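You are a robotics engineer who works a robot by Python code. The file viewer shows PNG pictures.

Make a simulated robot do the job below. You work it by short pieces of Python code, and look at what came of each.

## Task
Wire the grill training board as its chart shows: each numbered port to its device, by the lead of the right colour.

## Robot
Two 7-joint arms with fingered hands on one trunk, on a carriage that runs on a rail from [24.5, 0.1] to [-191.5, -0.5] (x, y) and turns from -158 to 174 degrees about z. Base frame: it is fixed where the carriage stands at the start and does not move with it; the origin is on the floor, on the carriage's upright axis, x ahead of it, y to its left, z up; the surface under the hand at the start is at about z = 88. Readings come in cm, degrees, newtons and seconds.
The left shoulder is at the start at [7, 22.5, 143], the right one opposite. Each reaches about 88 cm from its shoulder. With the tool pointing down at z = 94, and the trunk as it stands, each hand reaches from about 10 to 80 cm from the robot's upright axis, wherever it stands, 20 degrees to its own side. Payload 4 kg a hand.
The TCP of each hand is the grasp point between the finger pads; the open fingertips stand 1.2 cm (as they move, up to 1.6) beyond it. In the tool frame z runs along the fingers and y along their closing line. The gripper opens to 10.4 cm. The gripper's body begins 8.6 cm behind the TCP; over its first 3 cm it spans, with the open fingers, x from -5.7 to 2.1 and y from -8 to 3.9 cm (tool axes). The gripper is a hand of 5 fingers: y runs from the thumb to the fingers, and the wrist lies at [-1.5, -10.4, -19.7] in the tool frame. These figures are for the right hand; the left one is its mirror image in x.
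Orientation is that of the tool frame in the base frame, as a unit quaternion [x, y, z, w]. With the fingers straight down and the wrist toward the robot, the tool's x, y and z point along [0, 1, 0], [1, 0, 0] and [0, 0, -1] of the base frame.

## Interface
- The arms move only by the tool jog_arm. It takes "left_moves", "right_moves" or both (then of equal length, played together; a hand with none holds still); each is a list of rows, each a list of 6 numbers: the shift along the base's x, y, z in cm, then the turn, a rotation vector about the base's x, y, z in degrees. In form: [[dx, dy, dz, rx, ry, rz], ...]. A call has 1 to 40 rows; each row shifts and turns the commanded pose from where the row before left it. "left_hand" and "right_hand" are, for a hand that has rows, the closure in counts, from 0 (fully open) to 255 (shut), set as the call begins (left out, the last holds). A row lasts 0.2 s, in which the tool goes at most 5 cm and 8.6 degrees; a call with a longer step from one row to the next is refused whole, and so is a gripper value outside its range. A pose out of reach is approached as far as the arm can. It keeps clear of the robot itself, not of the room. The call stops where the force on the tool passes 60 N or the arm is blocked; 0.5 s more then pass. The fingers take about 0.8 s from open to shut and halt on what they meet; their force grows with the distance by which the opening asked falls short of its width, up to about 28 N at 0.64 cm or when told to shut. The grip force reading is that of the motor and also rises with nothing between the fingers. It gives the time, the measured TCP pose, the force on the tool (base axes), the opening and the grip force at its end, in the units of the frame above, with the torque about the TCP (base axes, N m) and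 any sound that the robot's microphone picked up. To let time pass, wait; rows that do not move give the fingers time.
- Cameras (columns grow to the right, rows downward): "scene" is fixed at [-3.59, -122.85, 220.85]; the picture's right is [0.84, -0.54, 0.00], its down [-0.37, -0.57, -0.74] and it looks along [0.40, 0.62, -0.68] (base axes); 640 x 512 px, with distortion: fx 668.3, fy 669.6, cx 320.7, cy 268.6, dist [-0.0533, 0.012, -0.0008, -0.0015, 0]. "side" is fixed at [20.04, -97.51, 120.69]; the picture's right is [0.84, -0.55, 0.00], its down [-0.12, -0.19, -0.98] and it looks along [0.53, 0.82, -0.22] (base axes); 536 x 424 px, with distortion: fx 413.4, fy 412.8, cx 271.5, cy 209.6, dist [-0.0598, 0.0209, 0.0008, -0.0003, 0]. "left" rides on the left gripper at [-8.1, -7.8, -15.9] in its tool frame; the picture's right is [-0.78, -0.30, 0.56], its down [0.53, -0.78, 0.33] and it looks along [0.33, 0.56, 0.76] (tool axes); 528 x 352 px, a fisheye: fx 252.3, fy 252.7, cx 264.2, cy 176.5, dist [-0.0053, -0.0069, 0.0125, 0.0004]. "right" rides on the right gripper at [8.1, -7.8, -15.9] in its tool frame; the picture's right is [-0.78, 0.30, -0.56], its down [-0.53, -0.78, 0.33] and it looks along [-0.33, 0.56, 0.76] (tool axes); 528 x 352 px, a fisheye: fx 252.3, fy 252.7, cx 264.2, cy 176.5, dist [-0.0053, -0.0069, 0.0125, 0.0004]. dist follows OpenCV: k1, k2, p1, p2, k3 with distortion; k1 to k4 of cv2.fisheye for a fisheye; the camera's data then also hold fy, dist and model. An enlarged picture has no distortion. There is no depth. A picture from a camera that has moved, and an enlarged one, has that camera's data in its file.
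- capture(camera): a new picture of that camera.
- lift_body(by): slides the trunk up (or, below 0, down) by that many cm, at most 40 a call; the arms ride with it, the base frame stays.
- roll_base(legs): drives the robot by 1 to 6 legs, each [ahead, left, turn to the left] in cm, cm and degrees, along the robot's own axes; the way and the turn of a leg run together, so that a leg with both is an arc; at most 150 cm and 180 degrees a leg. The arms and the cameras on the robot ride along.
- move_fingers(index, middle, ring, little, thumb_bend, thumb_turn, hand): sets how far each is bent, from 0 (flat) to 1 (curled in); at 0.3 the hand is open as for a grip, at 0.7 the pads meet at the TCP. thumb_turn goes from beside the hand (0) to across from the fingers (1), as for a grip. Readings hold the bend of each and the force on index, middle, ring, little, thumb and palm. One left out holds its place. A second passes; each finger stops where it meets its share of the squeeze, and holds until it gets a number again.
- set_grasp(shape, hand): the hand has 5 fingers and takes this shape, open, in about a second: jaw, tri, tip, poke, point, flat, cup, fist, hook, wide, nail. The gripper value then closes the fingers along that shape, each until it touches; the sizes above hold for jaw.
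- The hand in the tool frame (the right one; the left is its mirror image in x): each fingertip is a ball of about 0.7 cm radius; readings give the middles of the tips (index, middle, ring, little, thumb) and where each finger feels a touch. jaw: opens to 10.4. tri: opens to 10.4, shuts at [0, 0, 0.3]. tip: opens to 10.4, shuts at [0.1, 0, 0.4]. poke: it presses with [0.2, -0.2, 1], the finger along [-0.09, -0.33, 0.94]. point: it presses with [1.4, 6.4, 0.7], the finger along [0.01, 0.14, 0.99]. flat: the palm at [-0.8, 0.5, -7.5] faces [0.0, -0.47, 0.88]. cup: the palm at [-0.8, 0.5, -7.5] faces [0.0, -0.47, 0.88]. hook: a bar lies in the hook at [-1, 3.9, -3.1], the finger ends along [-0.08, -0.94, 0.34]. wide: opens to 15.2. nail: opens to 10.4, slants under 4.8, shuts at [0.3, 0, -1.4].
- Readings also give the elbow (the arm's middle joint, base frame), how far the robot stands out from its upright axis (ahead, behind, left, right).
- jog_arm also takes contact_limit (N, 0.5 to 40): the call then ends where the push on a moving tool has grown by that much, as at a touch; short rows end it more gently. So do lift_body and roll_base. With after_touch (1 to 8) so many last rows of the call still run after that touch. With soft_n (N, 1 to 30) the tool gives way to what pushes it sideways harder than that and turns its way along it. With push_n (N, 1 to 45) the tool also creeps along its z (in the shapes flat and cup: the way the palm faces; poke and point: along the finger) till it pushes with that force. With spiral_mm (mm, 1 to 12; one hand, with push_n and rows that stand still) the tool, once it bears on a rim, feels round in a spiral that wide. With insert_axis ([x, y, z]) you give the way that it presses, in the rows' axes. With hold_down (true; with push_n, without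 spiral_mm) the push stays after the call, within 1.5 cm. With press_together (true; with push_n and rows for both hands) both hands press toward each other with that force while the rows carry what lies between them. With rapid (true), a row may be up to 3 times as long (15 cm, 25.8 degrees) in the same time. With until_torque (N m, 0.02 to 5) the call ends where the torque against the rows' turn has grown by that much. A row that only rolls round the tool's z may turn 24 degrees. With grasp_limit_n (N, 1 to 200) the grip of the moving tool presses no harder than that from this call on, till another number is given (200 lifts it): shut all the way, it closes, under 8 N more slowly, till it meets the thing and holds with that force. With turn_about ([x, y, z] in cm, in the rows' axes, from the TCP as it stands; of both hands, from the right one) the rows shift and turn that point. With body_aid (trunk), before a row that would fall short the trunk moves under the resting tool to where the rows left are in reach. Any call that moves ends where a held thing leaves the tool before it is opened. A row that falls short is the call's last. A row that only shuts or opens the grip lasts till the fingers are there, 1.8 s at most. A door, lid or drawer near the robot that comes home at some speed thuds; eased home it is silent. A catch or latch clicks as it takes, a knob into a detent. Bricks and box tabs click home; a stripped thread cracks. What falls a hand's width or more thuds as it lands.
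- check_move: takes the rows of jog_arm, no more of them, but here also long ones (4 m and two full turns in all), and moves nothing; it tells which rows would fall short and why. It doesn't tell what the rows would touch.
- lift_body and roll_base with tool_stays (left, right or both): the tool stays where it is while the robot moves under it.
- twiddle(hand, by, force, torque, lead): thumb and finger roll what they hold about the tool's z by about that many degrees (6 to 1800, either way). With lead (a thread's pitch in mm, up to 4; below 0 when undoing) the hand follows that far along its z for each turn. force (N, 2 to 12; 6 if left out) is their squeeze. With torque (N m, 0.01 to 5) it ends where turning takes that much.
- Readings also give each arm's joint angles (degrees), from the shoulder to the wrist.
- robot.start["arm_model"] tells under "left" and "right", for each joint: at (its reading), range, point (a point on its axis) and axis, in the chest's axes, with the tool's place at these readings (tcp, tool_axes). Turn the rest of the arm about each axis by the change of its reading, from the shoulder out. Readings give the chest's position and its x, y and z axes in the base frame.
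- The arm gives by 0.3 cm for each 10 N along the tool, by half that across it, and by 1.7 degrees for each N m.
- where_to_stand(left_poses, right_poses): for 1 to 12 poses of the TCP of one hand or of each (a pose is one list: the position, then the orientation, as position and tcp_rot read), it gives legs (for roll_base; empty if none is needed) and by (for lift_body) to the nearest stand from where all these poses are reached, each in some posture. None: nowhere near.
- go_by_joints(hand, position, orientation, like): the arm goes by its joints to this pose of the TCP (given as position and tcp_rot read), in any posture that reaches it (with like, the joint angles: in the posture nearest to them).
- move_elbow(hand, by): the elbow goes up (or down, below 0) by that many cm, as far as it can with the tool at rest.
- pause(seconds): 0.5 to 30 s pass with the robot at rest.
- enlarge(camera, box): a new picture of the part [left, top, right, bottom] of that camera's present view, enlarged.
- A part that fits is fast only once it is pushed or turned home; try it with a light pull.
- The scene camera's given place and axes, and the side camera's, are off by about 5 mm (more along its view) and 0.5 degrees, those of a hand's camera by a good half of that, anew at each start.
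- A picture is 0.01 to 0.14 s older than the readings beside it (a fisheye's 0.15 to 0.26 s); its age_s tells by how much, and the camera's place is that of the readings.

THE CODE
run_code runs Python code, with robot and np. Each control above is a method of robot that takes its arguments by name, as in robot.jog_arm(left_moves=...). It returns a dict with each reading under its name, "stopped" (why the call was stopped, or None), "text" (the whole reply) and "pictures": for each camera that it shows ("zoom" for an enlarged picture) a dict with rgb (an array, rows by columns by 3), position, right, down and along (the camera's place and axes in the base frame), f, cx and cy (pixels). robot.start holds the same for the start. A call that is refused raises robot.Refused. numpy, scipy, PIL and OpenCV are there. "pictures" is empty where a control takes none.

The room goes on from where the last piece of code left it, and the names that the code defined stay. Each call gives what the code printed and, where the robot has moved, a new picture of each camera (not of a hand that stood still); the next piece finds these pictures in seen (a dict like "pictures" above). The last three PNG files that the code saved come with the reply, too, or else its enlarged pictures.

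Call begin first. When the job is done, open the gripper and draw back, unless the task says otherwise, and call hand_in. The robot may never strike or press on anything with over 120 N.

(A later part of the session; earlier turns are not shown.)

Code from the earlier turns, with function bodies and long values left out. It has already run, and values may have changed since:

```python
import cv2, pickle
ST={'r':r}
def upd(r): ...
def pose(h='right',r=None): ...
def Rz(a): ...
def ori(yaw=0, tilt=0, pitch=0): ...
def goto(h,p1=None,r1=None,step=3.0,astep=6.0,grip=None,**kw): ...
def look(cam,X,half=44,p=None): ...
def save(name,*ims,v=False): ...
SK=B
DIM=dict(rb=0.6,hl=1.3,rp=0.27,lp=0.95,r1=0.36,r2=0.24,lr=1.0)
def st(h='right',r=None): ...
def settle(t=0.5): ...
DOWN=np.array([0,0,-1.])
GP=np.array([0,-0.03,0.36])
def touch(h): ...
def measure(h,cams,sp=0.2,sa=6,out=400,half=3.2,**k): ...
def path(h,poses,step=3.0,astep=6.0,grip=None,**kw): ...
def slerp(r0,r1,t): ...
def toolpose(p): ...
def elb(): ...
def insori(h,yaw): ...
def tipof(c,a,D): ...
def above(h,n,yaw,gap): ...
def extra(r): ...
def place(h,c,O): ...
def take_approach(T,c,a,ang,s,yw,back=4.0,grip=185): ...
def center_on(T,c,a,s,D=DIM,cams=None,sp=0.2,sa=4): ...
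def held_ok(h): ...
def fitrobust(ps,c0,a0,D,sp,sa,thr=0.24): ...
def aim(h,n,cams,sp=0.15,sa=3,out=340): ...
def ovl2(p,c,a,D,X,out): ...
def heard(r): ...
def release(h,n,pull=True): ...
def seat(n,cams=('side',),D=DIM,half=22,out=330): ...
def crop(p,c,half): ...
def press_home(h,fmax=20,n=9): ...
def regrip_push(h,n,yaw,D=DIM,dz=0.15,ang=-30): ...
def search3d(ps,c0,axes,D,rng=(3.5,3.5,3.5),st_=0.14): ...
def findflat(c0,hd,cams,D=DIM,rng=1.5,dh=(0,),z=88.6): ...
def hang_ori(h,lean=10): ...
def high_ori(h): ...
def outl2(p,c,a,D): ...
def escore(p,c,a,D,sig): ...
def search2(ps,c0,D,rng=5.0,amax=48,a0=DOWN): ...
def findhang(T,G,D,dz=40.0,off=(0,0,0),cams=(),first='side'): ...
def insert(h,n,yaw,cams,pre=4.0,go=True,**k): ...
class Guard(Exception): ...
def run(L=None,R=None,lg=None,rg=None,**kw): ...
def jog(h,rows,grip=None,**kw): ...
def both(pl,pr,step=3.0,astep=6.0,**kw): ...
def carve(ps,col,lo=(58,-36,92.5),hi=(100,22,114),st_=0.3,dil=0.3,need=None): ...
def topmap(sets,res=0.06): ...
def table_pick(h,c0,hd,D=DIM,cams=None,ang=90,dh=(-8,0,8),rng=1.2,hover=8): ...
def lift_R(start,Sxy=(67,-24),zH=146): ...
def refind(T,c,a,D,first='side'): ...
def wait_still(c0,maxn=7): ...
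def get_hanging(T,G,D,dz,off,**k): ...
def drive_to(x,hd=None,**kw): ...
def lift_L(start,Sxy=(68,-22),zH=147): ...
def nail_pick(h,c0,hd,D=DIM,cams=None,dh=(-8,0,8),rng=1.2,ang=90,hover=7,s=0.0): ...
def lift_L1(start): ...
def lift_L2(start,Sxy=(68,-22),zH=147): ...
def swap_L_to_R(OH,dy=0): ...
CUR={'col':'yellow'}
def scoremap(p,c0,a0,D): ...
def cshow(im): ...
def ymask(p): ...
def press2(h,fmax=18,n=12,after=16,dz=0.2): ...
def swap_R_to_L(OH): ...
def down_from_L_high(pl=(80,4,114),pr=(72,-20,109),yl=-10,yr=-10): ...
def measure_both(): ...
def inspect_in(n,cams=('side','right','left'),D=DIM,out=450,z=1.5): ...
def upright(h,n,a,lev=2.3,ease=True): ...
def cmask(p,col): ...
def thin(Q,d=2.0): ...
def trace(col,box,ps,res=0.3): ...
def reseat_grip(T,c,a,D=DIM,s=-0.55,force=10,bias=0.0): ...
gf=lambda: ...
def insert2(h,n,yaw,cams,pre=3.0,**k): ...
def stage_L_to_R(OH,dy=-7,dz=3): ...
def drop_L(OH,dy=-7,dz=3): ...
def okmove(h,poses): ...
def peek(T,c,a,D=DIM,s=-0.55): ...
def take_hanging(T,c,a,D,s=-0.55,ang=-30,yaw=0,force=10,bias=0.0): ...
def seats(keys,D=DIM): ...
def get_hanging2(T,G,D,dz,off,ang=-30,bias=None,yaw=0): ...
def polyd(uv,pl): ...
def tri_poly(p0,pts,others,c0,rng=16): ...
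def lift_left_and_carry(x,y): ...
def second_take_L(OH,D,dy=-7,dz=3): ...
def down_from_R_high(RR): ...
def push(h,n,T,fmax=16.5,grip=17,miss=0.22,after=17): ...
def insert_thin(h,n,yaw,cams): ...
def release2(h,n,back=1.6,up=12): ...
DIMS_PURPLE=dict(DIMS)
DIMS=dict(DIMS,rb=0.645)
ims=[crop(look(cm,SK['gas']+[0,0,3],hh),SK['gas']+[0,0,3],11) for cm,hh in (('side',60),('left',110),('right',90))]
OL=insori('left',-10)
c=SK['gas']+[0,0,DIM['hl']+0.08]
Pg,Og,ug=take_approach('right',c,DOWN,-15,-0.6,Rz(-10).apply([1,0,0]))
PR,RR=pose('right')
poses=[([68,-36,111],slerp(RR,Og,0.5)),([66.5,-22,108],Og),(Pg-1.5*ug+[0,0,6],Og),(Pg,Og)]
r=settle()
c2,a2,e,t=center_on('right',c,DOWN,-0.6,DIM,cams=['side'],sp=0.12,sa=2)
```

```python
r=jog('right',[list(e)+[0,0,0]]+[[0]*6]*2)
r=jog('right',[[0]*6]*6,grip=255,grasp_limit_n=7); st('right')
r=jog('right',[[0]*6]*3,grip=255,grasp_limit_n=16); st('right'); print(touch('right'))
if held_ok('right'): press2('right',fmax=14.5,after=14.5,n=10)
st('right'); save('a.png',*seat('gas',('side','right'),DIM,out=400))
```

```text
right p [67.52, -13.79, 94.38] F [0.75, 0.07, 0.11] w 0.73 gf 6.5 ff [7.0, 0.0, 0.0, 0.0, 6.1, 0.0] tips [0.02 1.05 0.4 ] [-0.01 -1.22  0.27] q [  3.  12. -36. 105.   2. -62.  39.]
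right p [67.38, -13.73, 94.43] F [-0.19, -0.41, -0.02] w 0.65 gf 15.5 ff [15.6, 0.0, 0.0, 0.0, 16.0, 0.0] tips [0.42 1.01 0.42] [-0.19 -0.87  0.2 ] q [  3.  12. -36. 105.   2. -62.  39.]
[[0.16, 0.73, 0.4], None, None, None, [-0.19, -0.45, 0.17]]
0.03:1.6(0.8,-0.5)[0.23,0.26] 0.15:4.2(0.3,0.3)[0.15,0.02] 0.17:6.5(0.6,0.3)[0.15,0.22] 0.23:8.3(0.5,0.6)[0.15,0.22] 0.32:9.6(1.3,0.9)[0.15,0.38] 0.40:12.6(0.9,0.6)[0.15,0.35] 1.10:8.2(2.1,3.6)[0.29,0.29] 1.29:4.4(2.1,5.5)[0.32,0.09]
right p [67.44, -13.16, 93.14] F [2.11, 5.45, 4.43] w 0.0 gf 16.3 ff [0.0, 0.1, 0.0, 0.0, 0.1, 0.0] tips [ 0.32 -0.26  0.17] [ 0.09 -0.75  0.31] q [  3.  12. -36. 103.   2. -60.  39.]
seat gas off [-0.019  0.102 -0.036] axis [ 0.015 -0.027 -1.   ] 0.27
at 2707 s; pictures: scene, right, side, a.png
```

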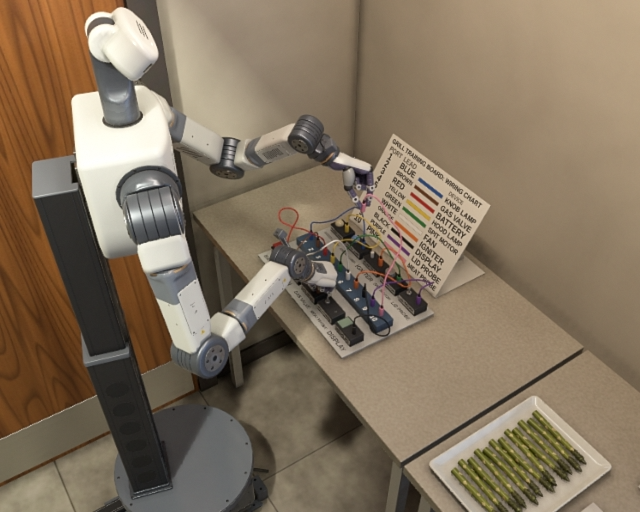

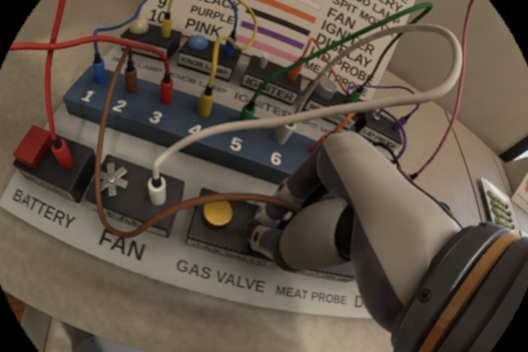

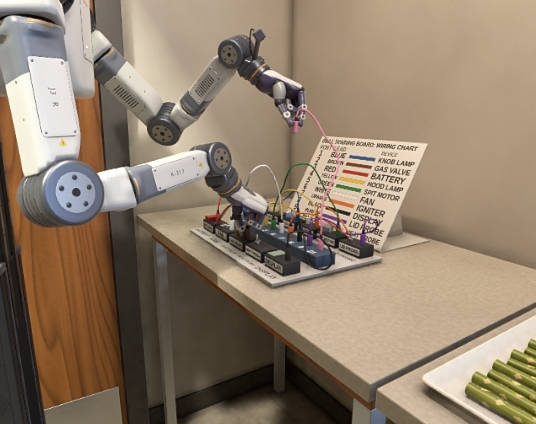

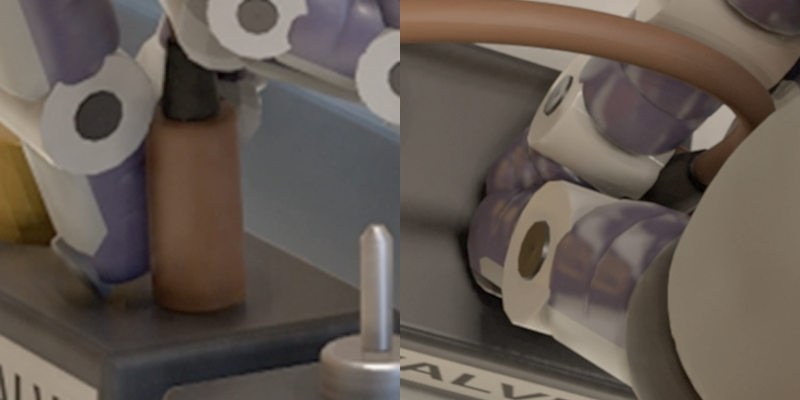

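```python
r=jog('right',[[0,0,0.35,0,0,0]]+[[0]*6]*4,grip=200); st('right'); print(touch('right'))
r=path('right',[(Pg-0.3*ug+[0,0,0.3],Og),(Pg-1.5*ug+[0,0,2.5],Og),(Pg-2.5*ug+[0,0,8],Og),([66.5,-22,108],Og)],step=1.0,contact_limit=3); print(r['stopped']); r=settle(); st('right')
save('a.png',seats(['fan','gas',5,6,7,2]))
```

```text
right p [67.48, -13.57, 93.25] F [-0.03, 0.99, 0.35] w 2.37 gf 0.1 ff [0.0, 0.0, 0.0, 0.0, 0.0, 0.0] tips [-0.02  1.88  0.48] [-0.07 -1.96  0.31] q [  3.  12. -36. 103.   2. -60.  39.]
None
None
right p [66.77, -21.98, 107.88] F [-0.01, -0.15, -0.02] w 2.37 gf 0.0 ff [0.0, 0.0, 0.0, 0.0, 0.0, 0.1] tips [-0.02  1.88  0.48] [-0.07 -1.96  0.31] q [ 10.  21. -25. 124.  19. -83.  36.]
seat fan off [-0.003 -0.024 -0.04 ] axis [-0.016 -0.04  -0.999] 0.61
seat gas off [ 0.051 -0.054 -0.073] axis [-0.062 -0.037 -0.997] 0.48
seat 5 off [-0.007 -0.049 -0.063] axis [-0.046 -0.059 -0.997] 0.56
seat 6 off [ 0.023  0.013 -0.034] axis [-0.008 -0.019 -1.   ] 0.54
seat 7 off [ 0.053 -0.035 -0.05 ] axis [-0.054 -0.035 -0.998] 0.49
seat 2 off [0.019 0.025 0.079] axis [-0.002 -0.038 -0.999] 0.64
at 2717 s; pictures: scene, right, side, a.png
```

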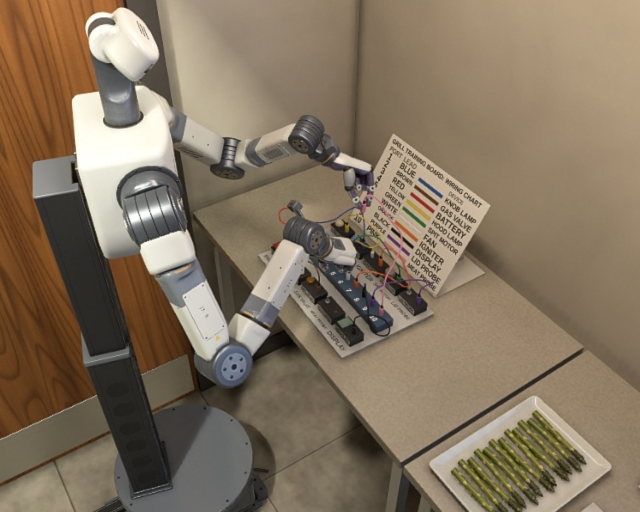

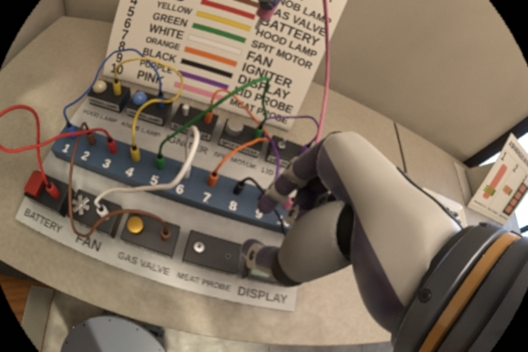

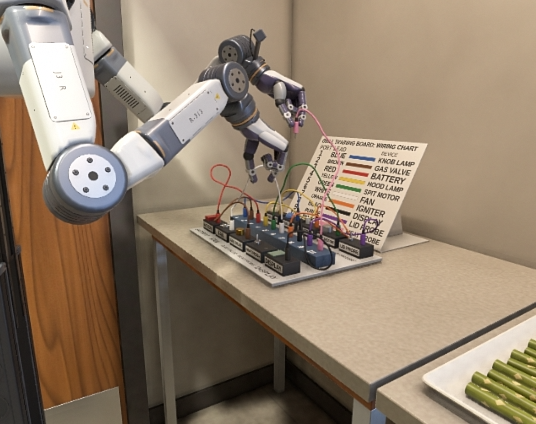

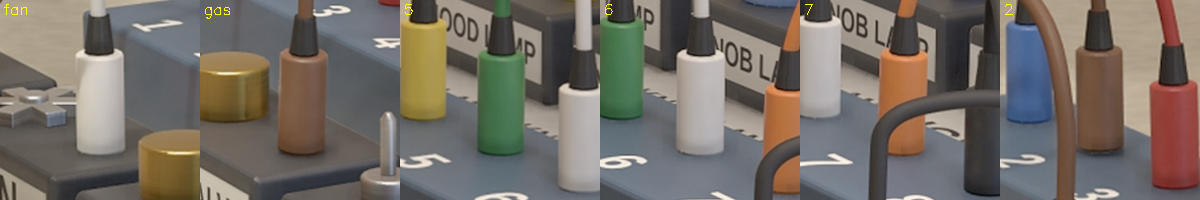

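```python
CUR['col']='pink'
def rcam(P,O,X):
    pos=np.array(P)+O.apply([8.1,-7.8,-15.9]); v=O.inv().apply(np.array(X)-pos)
    x,y,z=v@np.array([-0.78,0.30,-0.56]),v@np.array([-0.53,-0.78,0.33]),v@np.array([-0.33,0.56,0.76])
    th=np.arctan2(np.hypot(x,y),z); k=252.3*th/np.hypot(x,y); d=np.array(X)-pos
    return (round(264+k*x),round(176+k*y)),np.round(pos,1),round(np.degrees(np.arctan2(d[1],d[0]))),round(np.degrees(np.arcsin(-d[2]/np.linalg.norm(d))))
X=SK['meat']+[0,0,1.5]
for P_,o in [((76,-49,107),(30,28,0)),((72,-44,105),(45,28,0)),((72,-42,104),(60,30,0)),((68,-42,104),(50,30,0)),((74,-42,104),(60,20,20)),((70,-42,103),(60,10,30)),((72,-42,103),(75,10,30))]:
    print(P_,o,rcam(P_,ori(*o),X),okmove('right',[([66,-36,111],Og),(P_,ori(*o))]))
```

```text
(76, -49, 107) (30, 28, 0) ((102, 163), array([ 69.4, -53.2, 124.8]), 94, 46) ok
(72, -44, 105) (45, 28, 0) ((160, 142), array([ 66.7, -49.7, 122.8]), 89, 47) ok
(72, -42, 104) (60, 30, 0) ((196, 136), array([ 68.9, -49.2, 121.8]), 94, 47) ok
(68, -42, 104) (50, 30, 0) ((201, 138), array([ 63.7, -48.6, 121.8]), 83, 47) ok
(74, -42, 104) (60, 20, 20) ((158, 159), array([ 65.4, -52.5, 118. ]), 87, 39) ok
(70, -42, 103) (60, 10, 30) ((161, 160), array([ 57.8, -52.6, 113.9]), 73, 33) ok
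(72, -42, 103) (75, 10, 30) ((180, 162), array([ 63. , -55.4, 113.9]), 83, 32) ok
at 2717 s; pictures: scene, side
```

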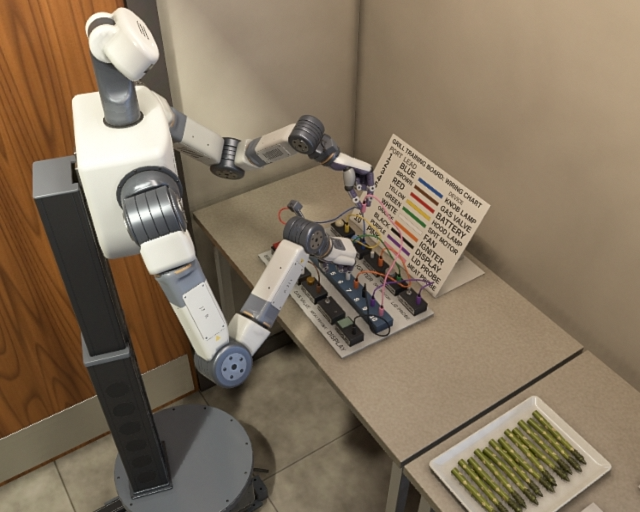

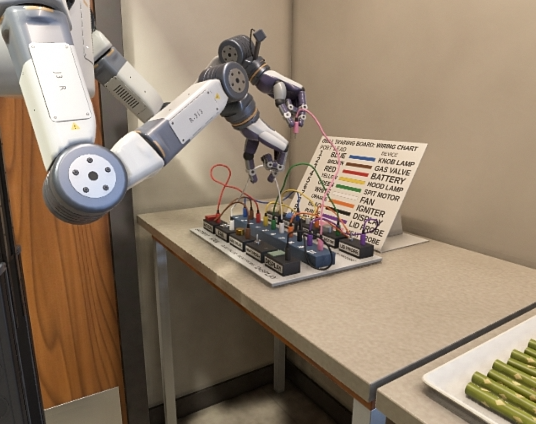

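```python
r=path('right',[([66,-37,111],Og),([72,-46,109],ori(20,24)),([78,-47,106],ori(45,28))],step=2.0,contact_limit=4); print(r['stopped']); elb()
OL=insori('left',-8); P5,_=above('left','meat',-8,6); P1,_=above('left','meat',-8,-1.4)
print(P5,okmove('left',[([70,-24,119],OL),([66.5,-25,112],OL),(P5,OL),(P1,OL)]))
r=path('left',[([70,-24,119],OL),([66.5,-25,112],OL)],step=1.5); r=settle(); gf(); elb()
c,a,t=measure('left',['left','right','side'],out=400,sp=0.15,sa=4); save('a.png',*t)
```

```text
path residual [-1.46  0.27  0.86] 5.1
None
elbows L [60.52, 20.2, 118.68] R [50.21, -43.12, 132.58] out [72.2, 232.2, 36.1, 75.3] qL [ 41.  13. -42. 108.  21. -85.  65.]
[ 67.539 -22.33  101.582] ok
gf L 9.5 R 0.0
elbows L [56.09, 15.78, 115.21] R [50.11, -43.43, 131.46] out [72.3, 232.2, 30.9, 75.3] qL [ 34.   5. -62. 109.   2. -86.  83.]
plug [ 66.385 -25.035 110.804] [-0.029  0.062 -0.998] score 0.39 [0.34, 0.4, 0.48] in tool [ 0.234 -0.376  0.927] [ 0.496 -0.072  0.865] angle 29.8
at 2734 s; pictures: scene, right, left, side, a.png
```

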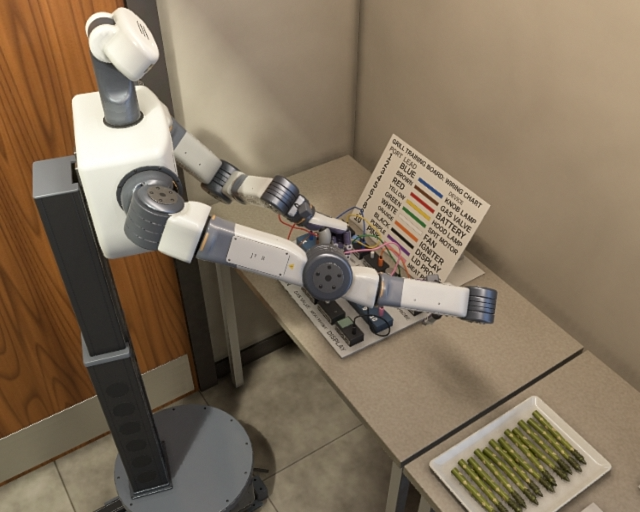

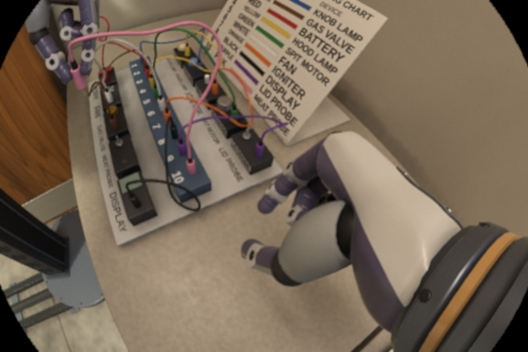

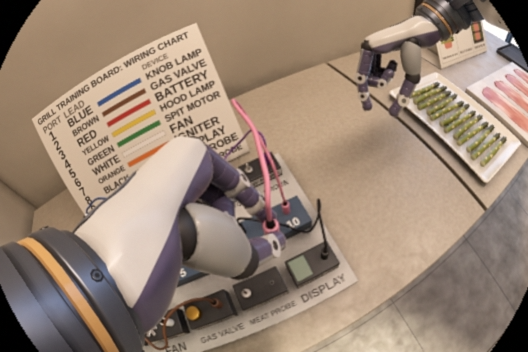

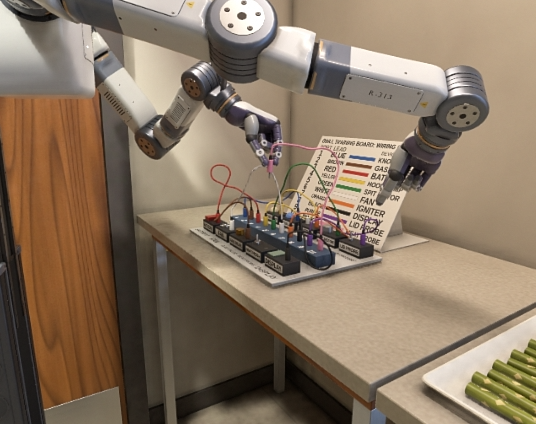

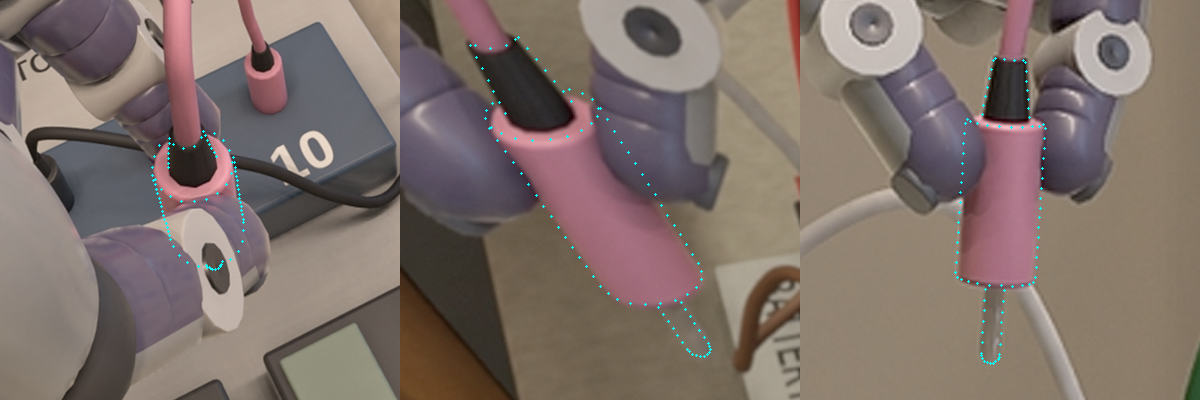

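```python
P4,OL=above('left','meat',-8,4)
r=path('left',[(P4+[-0.8,-1.5,5],OL),(P4,OL)],step=1.2,contact_limit=3); print(r['stopped']); r=settle(); gf(); elb(); st('left')
X=SK['meat']+[0,3,7]
ims=[crop(look(cm,X,hh),X,13) for cm,hh in (('side',75),('right',90))]
save('c.png',*[cv2.resize(i,(560,560),interpolation=cv2.INTER_CUBIC) for i in ims])
```

```text
None
gf L 9.7 R 0.1
elbows L [52.03, 21.69, 112.42] R [50.36, -43.16, 132.15] out [72.3, 232.2, 34.7, 75.3] qL [ 24.  13. -66. 100.  -8. -63.  90.]
left p [67.34, -22.5, 99.77] F [0.09, 0.06, -0.6] w 0.65 gf 9.7 ff [10.3, 0.0, 0.0, 0.0, 10.3, 0.1] tips [0.02 1.01 0.42] [-0.07 -1.16  0.26] q [ 24.  13. -66. 100.  -8. -63.  90.]
at 2741 s; pictures: scene, left, side, c.png
```

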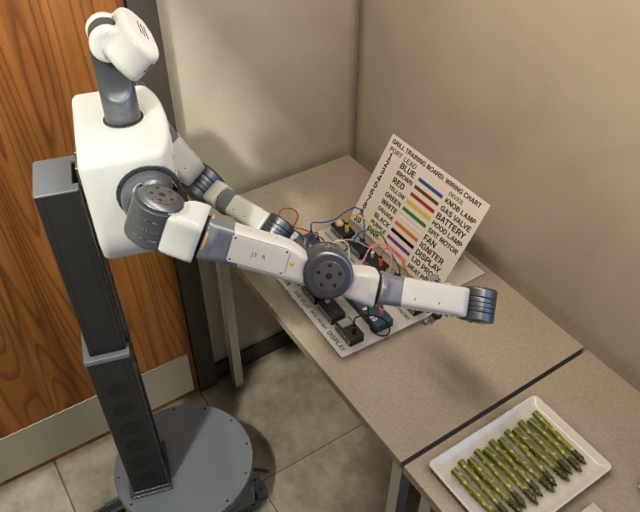

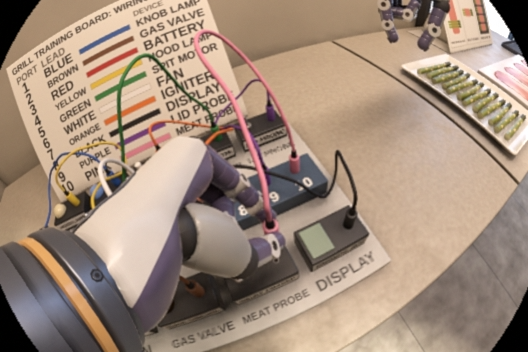

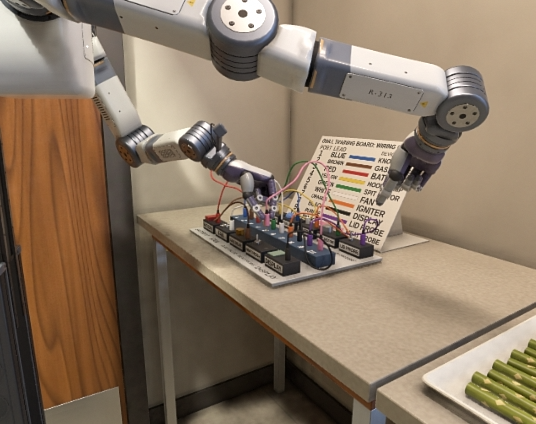

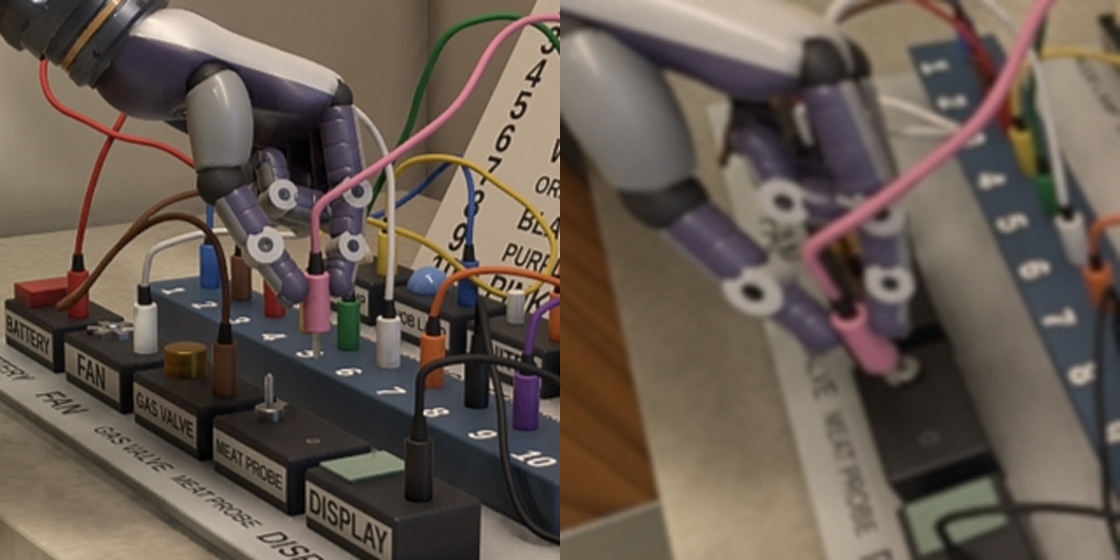

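```python
res=insert_thin('left','meat',-8,['left','right','side']); print(res); st('left')
```

```text
tip-socket [0.123 0.029 0.979] axis [ 0.023  0.012 -1.   ] scores [0.35, 0.48, 0.55] anch [0, 1, 1]
tip-socket [-0.103  0.037  0.353] axis [ 0.025  0.004 -1.   ] scores [0.37, 0.5, 0.55] anch [0, 1, 1]
0.04:-0.3 0.35:1.1 0.41:2.4 0.60:4.2 0.83:4.8 0.83:5.8 1.11:8.0
left p [67.35, -22.44, 94.66] F [-0.24, 0.41, 8.07] w 0.42 gf 14.7 ff [16.0, 0.0, 0.0, 0.0, 16.1, 0.1] tips [-0.11  0.88  0.53] [ 0.03 -1.22  0.29] q [ 22.  12. -66.  92. -12. -54.  93.]
plug rel [-0.008 -0.099  1.783] [ 0.003  0.04  -0.999] 0.44
tip [-0.002  0.008 -0.875]
-0.02:9.7(0.1,0.1)[-0.11,-0.06] 0.01:11.7(-0.2,0.5)[-0.11,-0.06] 0.34:9.6(0.1,0.5)[-0.11,0.00]*snap 0.37:11.6(0.1,1.1)[-0.11,0.00] 0.39:13.4(1.5,1.2)[-0.09,0.00] 0.49:16.3(-0.3,0.5)[-0.16,-0.06]
True
left p [67.28, -22.39, 94.17] F [-0.68, 0.46, 16.73] w 0.33 gf 15.0 ff [17.5, 0.1, 0.0, 0.0, 18.3, 0.0] tips [-0.16  0.91  0.52] [-0.06 -0.99  0.27] q [ 22.  12. -66.  91. -13. -52.  94.]
at 2757 s; pictures: scene, left, side, b.png, a.png
```

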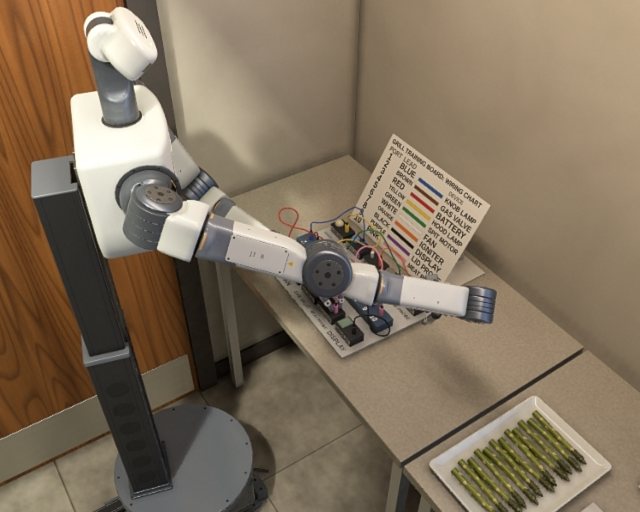

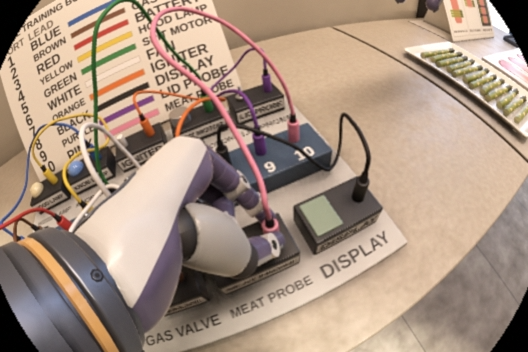

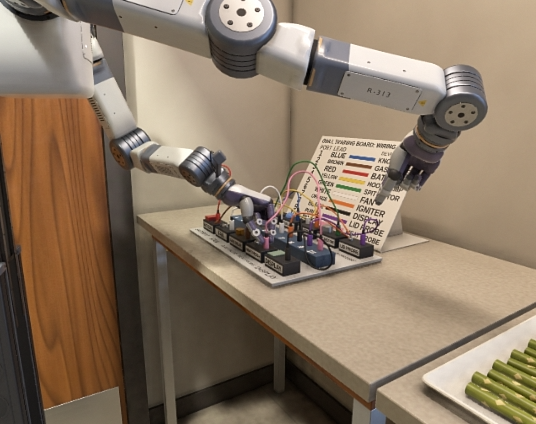

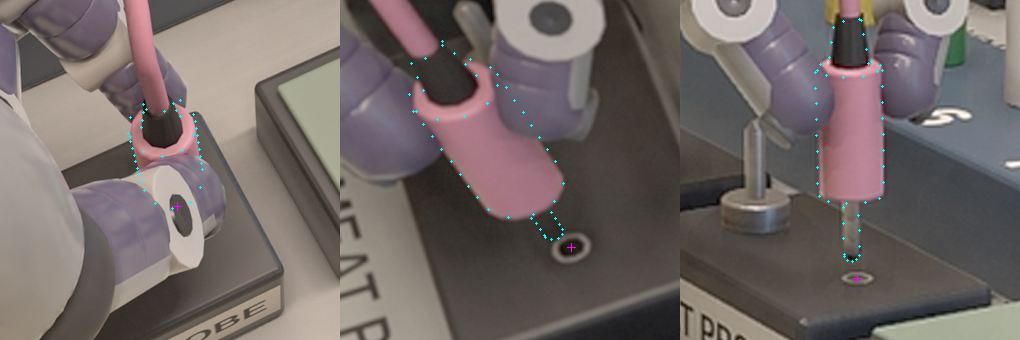

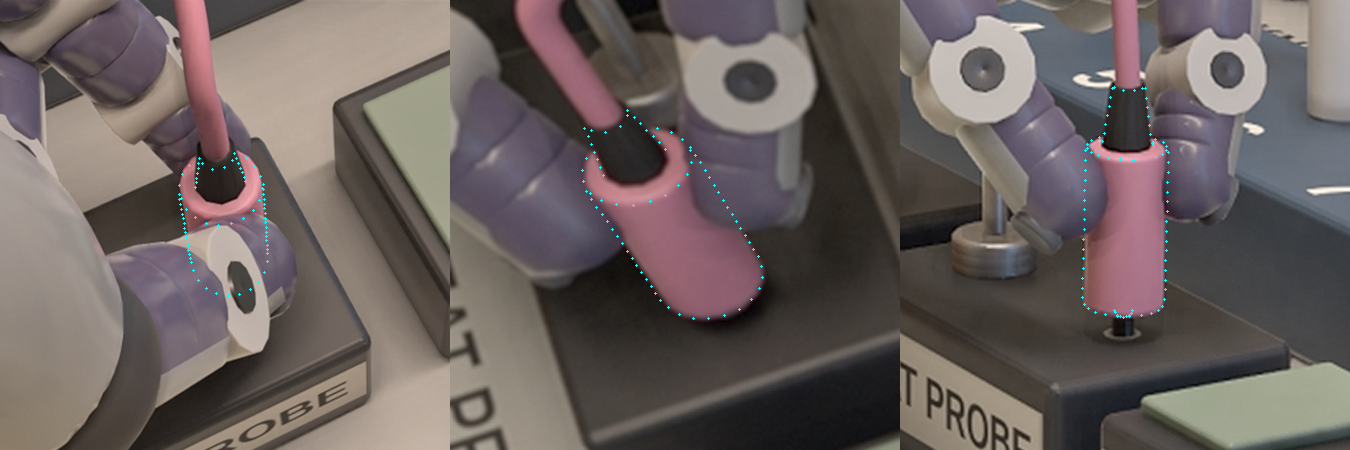

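```python
release2('left','meat',back=1.4,up=7); print(ST['r']['stopped']); elb()
X=SK['meat']+[0,5,8]
ims=[crop(look(cm,X,hh),X,15) for cm,hh in (('side',85),('right',100))]
save('c.png',*[cv2.resize(i,(560,560),interpolation=cv2.INTER_CUBIC) for i in ims]); save('a.png',seats(['meat',10],DIMS),seats(['gas','fan',6,'battery']))
```

```text
left p [67.44, -19.82, 101.37] F [0.0, -0.7, 0.6] w 1.83 gf 0.1 ff [0.0, 0.0, 0.0, 0.0, 0.0, 0.1] tips [-0.08  1.72  0.38] [ 0.03 -1.78  0.23] q [ 24.  17. -64. 106.  -6. -64.  89.]
None
elbows L [52.64, 24.43, 112.82] R [50.08, -43.26, 132.03] out [72.3, 232.2, 37.8, 75.3] qL [ 24.  17. -64. 106.  -6. -64.  89.]
seat meat off [ 0.021  0.034 -0.051] axis [-0.02  -0.04  -0.999] 0.59
seat 10 off [ 0.038  0.02  -0.042] axis [-0.028 -0.017 -0.999] 0.43
seat gas off [ 0.067 -0.019  0.016] axis [-0.014  0.009 -1.   ] 0.47
seat fan off [ 0.001 -0.027 -0.036] axis [-0.016 -0.042 -0.999] 0.6
seat 6 off [ 0.005 -0.019 -0.015] axis [-0.014 -0.013 -1.   ] 0.52
seat battery off [ 0.027 -0.008 -0.034] axis [-0.033 -0.033 -0.999] 0.53
at 2764 s; pictures: scene, left, side, c.png, a.png
```

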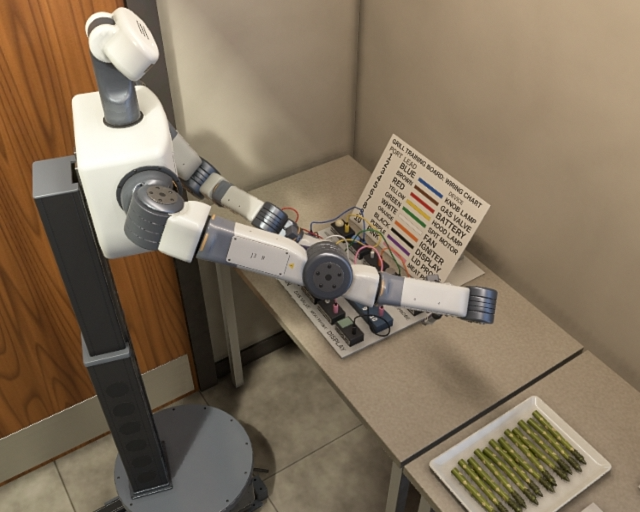

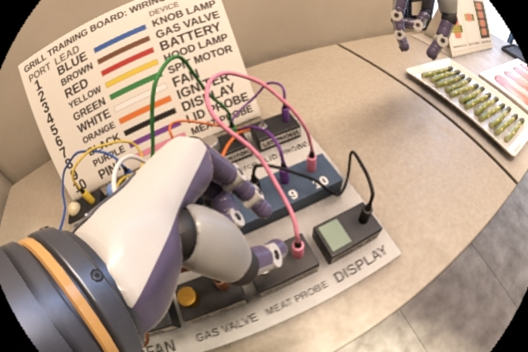

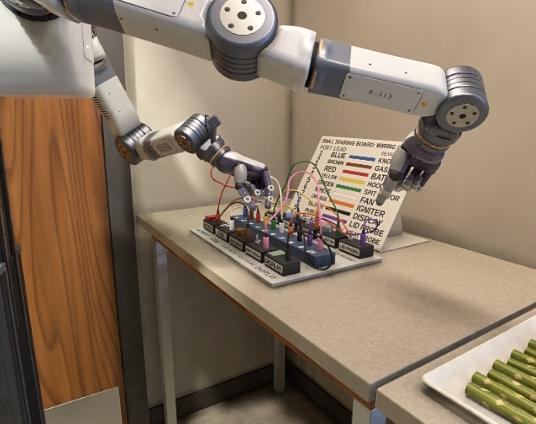

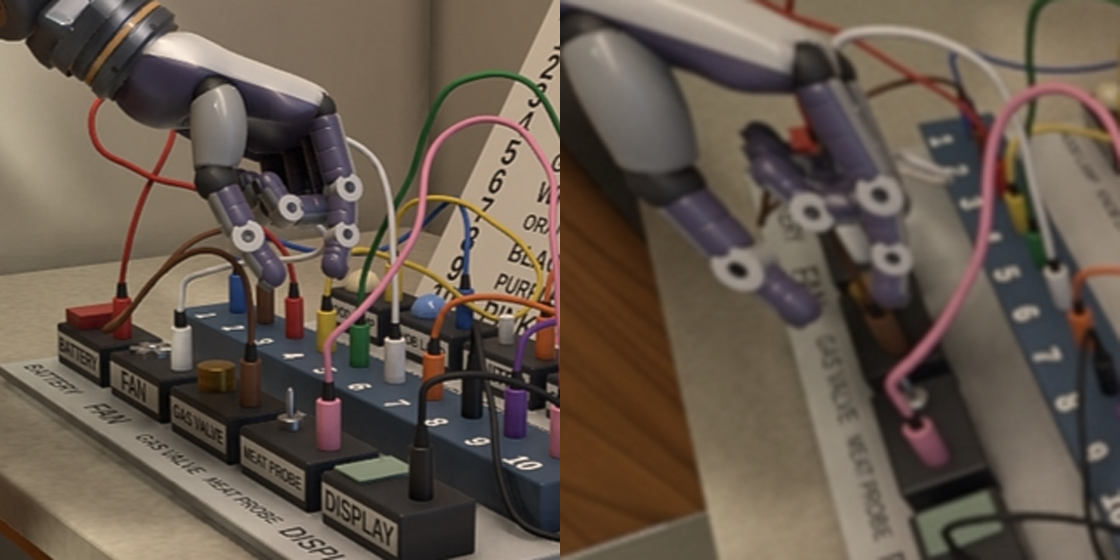

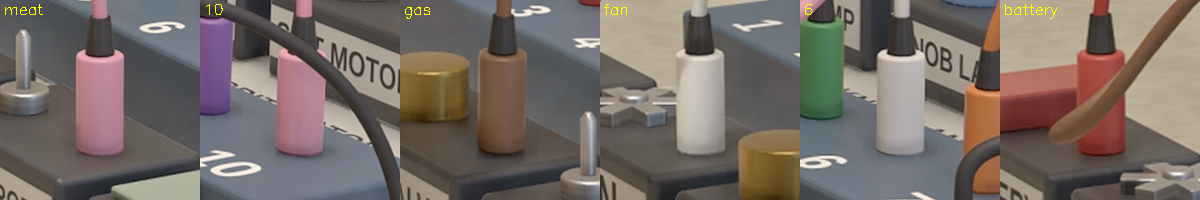

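```python
P,R=pose('left')
r=path('left',[(P+[-1.5,-0.5,6],R),(P+[-2.5,-0.5,16],R)],step=1.2,contact_limit=2.5); print(r['stopped']); r=settle(1.5); elb(); st('left')
save('a.png',seats([1,2,3,4,5,6,7]),seats(['battery','fan','gas','display','hood','knob','spit']),np.hstack([seats([8,'igniter']),seats([9,'lid'],DIMS_PURPLE),seats([10,'meat'],DIMS),np.zeros((200,200,3),np.uint8)]),v=True)
def base_zoom(n,half=1.3,out=420):
    X=SK[n]+[0,0,0.3]; p=look('side',X,10); return np.clip(255*(cv2.resize(crop(p,X,half),(out,out),interpolation=cv2.INTER_CUBIC)/255.)**0.6,0,255).astype(np.uint8)
save('b.png',*[base_zoom(n,out=340) for n in (2,'gas','spit',3)])
```

```text
None
elbows L [56.94, 19.42, 115.8] R [50.63, -43.09, 132.32] out [72.3, 232.2, 34.8, 75.3] qL [ 34.  11. -59. 124.   4. -92.  84.]
left p [64.9, -20.31, 117.42] F [-0.18, -0.24, 0.29] w 1.83 gf 0.0 ff [0.0, 0.1, 0.0, 0.0, 0.0, 0.1] tips [-0.08  1.72  0.38] [ 0.03 -1.78  0.23] q [ 34.  11. -59. 124.   4. -92.  84.]
seat 1 off [ 0.007 -0.011  0.011] axis [-0.019 -0.02  -1.   ] 0.47
seat 2 off [-0.001 -0.003  0.084] axis [-0.004 -0.036 -0.999] 0.65
seat 3 off [-0.038 -0.01  -0.057] axis [-0.012 -0.061 -0.998] 0.67
seat 4 off [ 0.026  0.004 -0.036] axis [-0.034 -0.037 -0.999] 0.54
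seat 5 off [ 0.009 -0.016 -0.072] axis [-0.043 -0.062 -0.997] 0.48
seat 6 off [ 0.026  0.009 -0.028] axis [-0.017 -0.009 -1.   ] 0.52
seat 7 off [ 0.051 -0.049 -0.043] axis [-0.051 -0.022 -0.998] 0.49
seat battery off [ 0.023 -0.015 -0.03 ] axis [-0.029 -0.026 -0.999] 0.53
seat fan off [ 0.004 -0.021 -0.044] axis [-0.019 -0.046 -0.999] 0.62
seat gas off [ 0.065 -0.002  0.007] axis [-0.027 -0.002 -1.   ] 0.48
seat display off [-0.012 -0.009 -0.056] axis [-0.036 -0.069 -0.997] 0.49
seat hood off [ 0.012 -0.022 -0.013] axis [-0.021 -0.017 -1.   ] 0.36
seat knob off [-0.002 -0.004 -0.028] axis [-0.029 -0.022 -0.999] 0.45
seat spit off [-0.018  0.025  0.044] axis [-0.01 -0.03 -1.  ] 0.52
seat 8 off [-0.019 -0.025 -0.058] axis [-0.003 -0.01  -1.   ] 0.51
seat igniter off [ 0.004  0.002 -0.063] axis [-0.04  -0.057 -0.998] 0.46
seat 9 off [-0.006 -0.043 -0.071] axis [-0.063 -0.069 -0.996] 0.48
seat lid off [ 0.005  0.001 -0.028] axis [-0.017 -0.008 -1.   ] 0.56
seat 10 off [ 0.026  0.006 -0.038] axis [-0.028 -0.018 -0.999] 0.43
seat meat off [ 0.021  0.036 -0.053] axis [-0.02  -0.04  -0.999] 0.59
at 2773 s; pictures: scene, left, side, a.png, b.png
```

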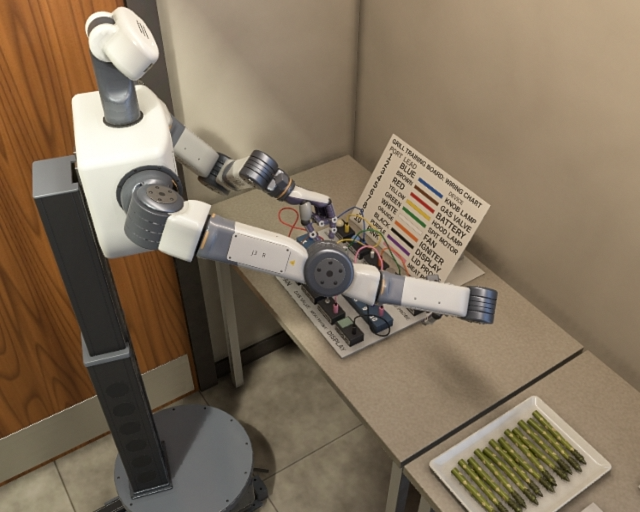

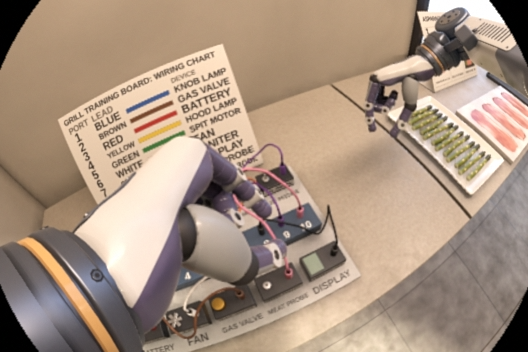

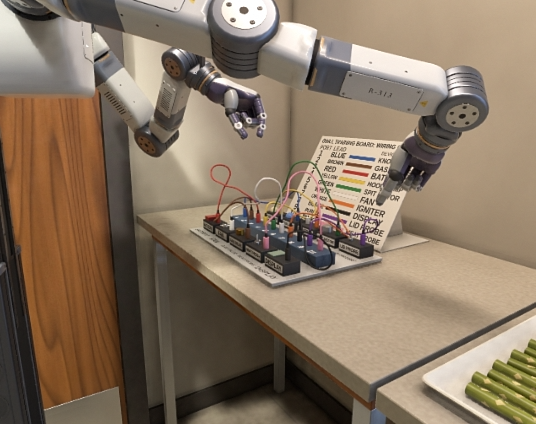

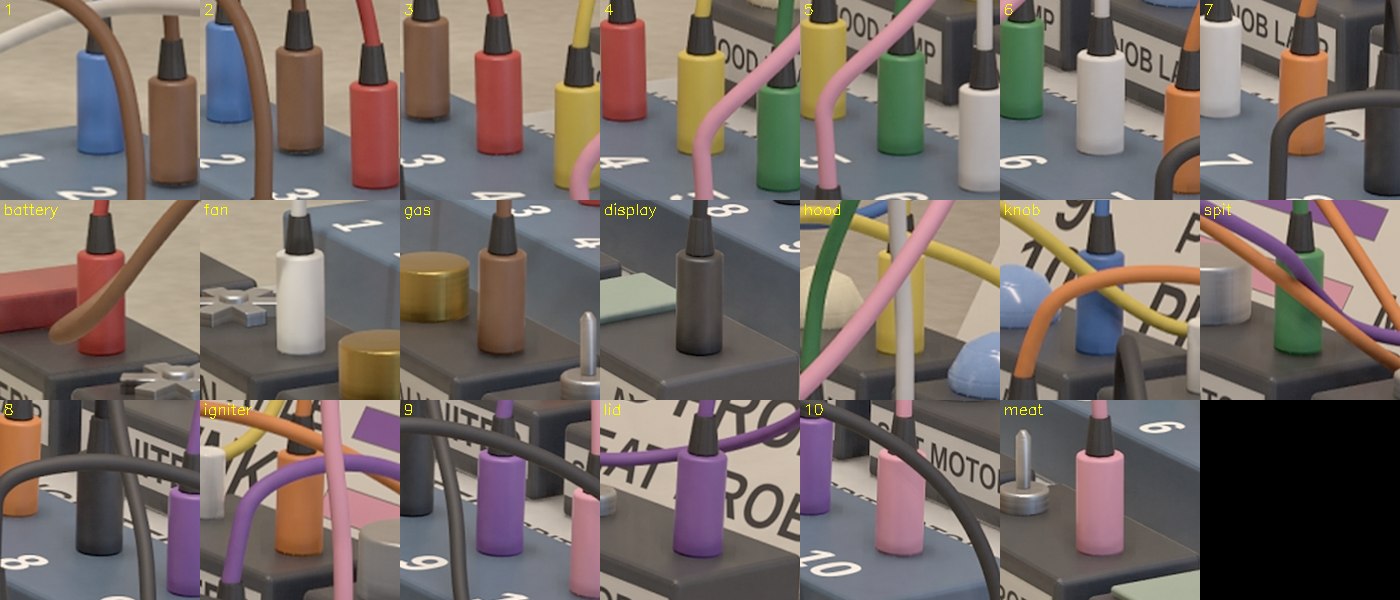

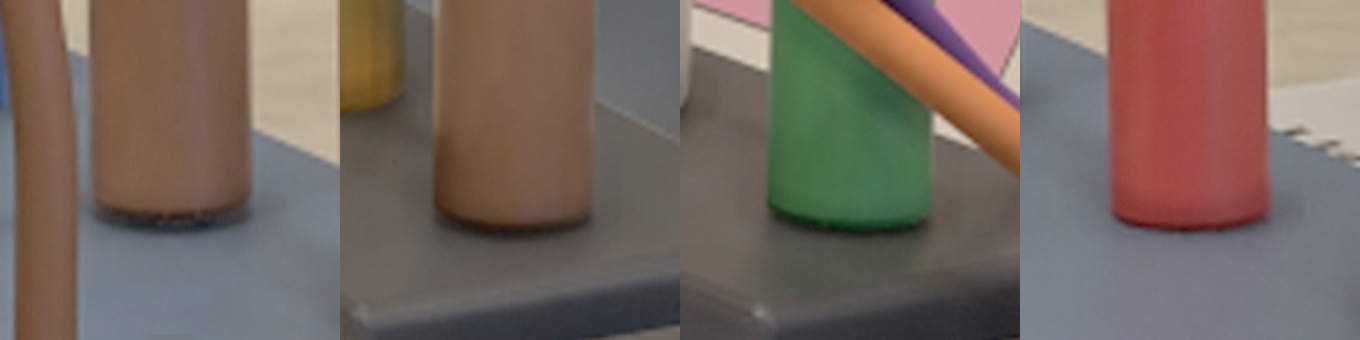

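```python
CUR['col']='brown'
c=SK[2]+[0,0,DIM['hl']+0.12]
for yaw,ang in [(-50,-25),(-50,-15),(-40,-15),(-60,-15)]:
    P2,O2,u2=take_approach('left',c,DOWN,ang,-0.6,Rz(yaw).apply([1,0,0])); print(yaw,ang,P2,u2,okmove('left',[(P2+[0,-6,22],O2),(P2+[0,0,12],O2),(P2,O2)]))
```

```text
-50 -25 [77.641  2.166 94.376] [-0.766 -0.643  0.   ] ok
-50 -15 [77.596  2.128 94.398] [-0.766 -0.643  0.   ] ok
-40 -15 [77.588  2.143 94.398] [-0.643 -0.766  0.   ] ok
-60 -15 [77.601  2.112 94.398] [-0.866 -0.5    0.   ] ok
at 2773 s; pictures: scene, side
```

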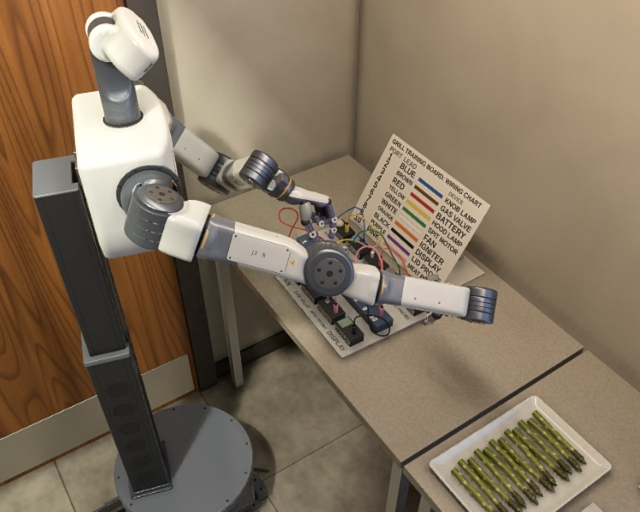

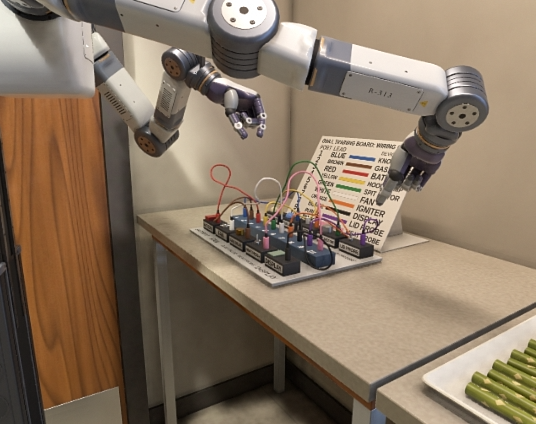

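```python
P2,O2,u2=take_approach('left',c,DOWN,-18,-0.6,Rz(-45).apply([1,0,0]))
P0,Oa=pose('left'); Pt=P2+[0,0,21]
def elby(): return ST['r']['left_elbow'][1]
print([k for k in ST['r'] if 'elbow' in k])
for f in (0.2,0.4,0.6,0.8,1.0):
    r=goto('left',P0+(Pt-P0)*f,slerp(Oa,O2,f),step=2,contact_limit=4); elb()
    if r['stopped']: print(r['stopped']); break
    if elby()>27: r=upd(robot.move_elbow(hand='left',by=-5)); elb()
    if elby()>30: break
```

```text
['left_elbow', 'right_elbow']
elbows L [57.9, 25.13, 116.73] R [50.63, -43.09, 132.32] out [72.3, 232.2, 40.2, 75.3] qL [ 35.  20. -54. 126.  16. -86.  75.]
elbows L [58.5, 30.28, 119.19] R [50.23, -43.39, 131.78] out [72.3, 232.2, 46.1, 75.3] qL [ 36.  30. -49. 126.  29. -78.  66.]
elbows L [54.37, 26.04, 114.37] R [50.24, -43.1, 132.06] out [72.3, 232.2, 40.5, 75.2] qL [ 26.  20. -36. 126.  25. -84.  52.]
elbows L [47.91, 17.85, 110.47] R [50.21, -43.06, 132.33] out [72.3, 232.2, 29.3, 75.2] qL [ 16.   3. -11. 124.  25. -96.  17.]
elbows L [51.37, 24.66, 112.54] R [50.33, -43.38, 131.66] out [72.3, 232.2, 37.4, 75.2] qL [ 20.  15.  -9. 119.  41. -94.  13.]
elbows L [53.93, 27.39, 114.25] R [50.33, -43.38, 131.66] out [72.3, 232.2, 41.1, 75.3] qL [ 24.  21.  -6. 112.  51. -96.   3.]
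elbows L [52.26, 21.53, 112.76] R [50.27, -43.18, 131.78] out [72.3, 232.2, 33.7, 75.2] qL [  23.   10.    2.  112.   42. -104.   -6.]
at 2791 s; pictures: scene, left, side
```

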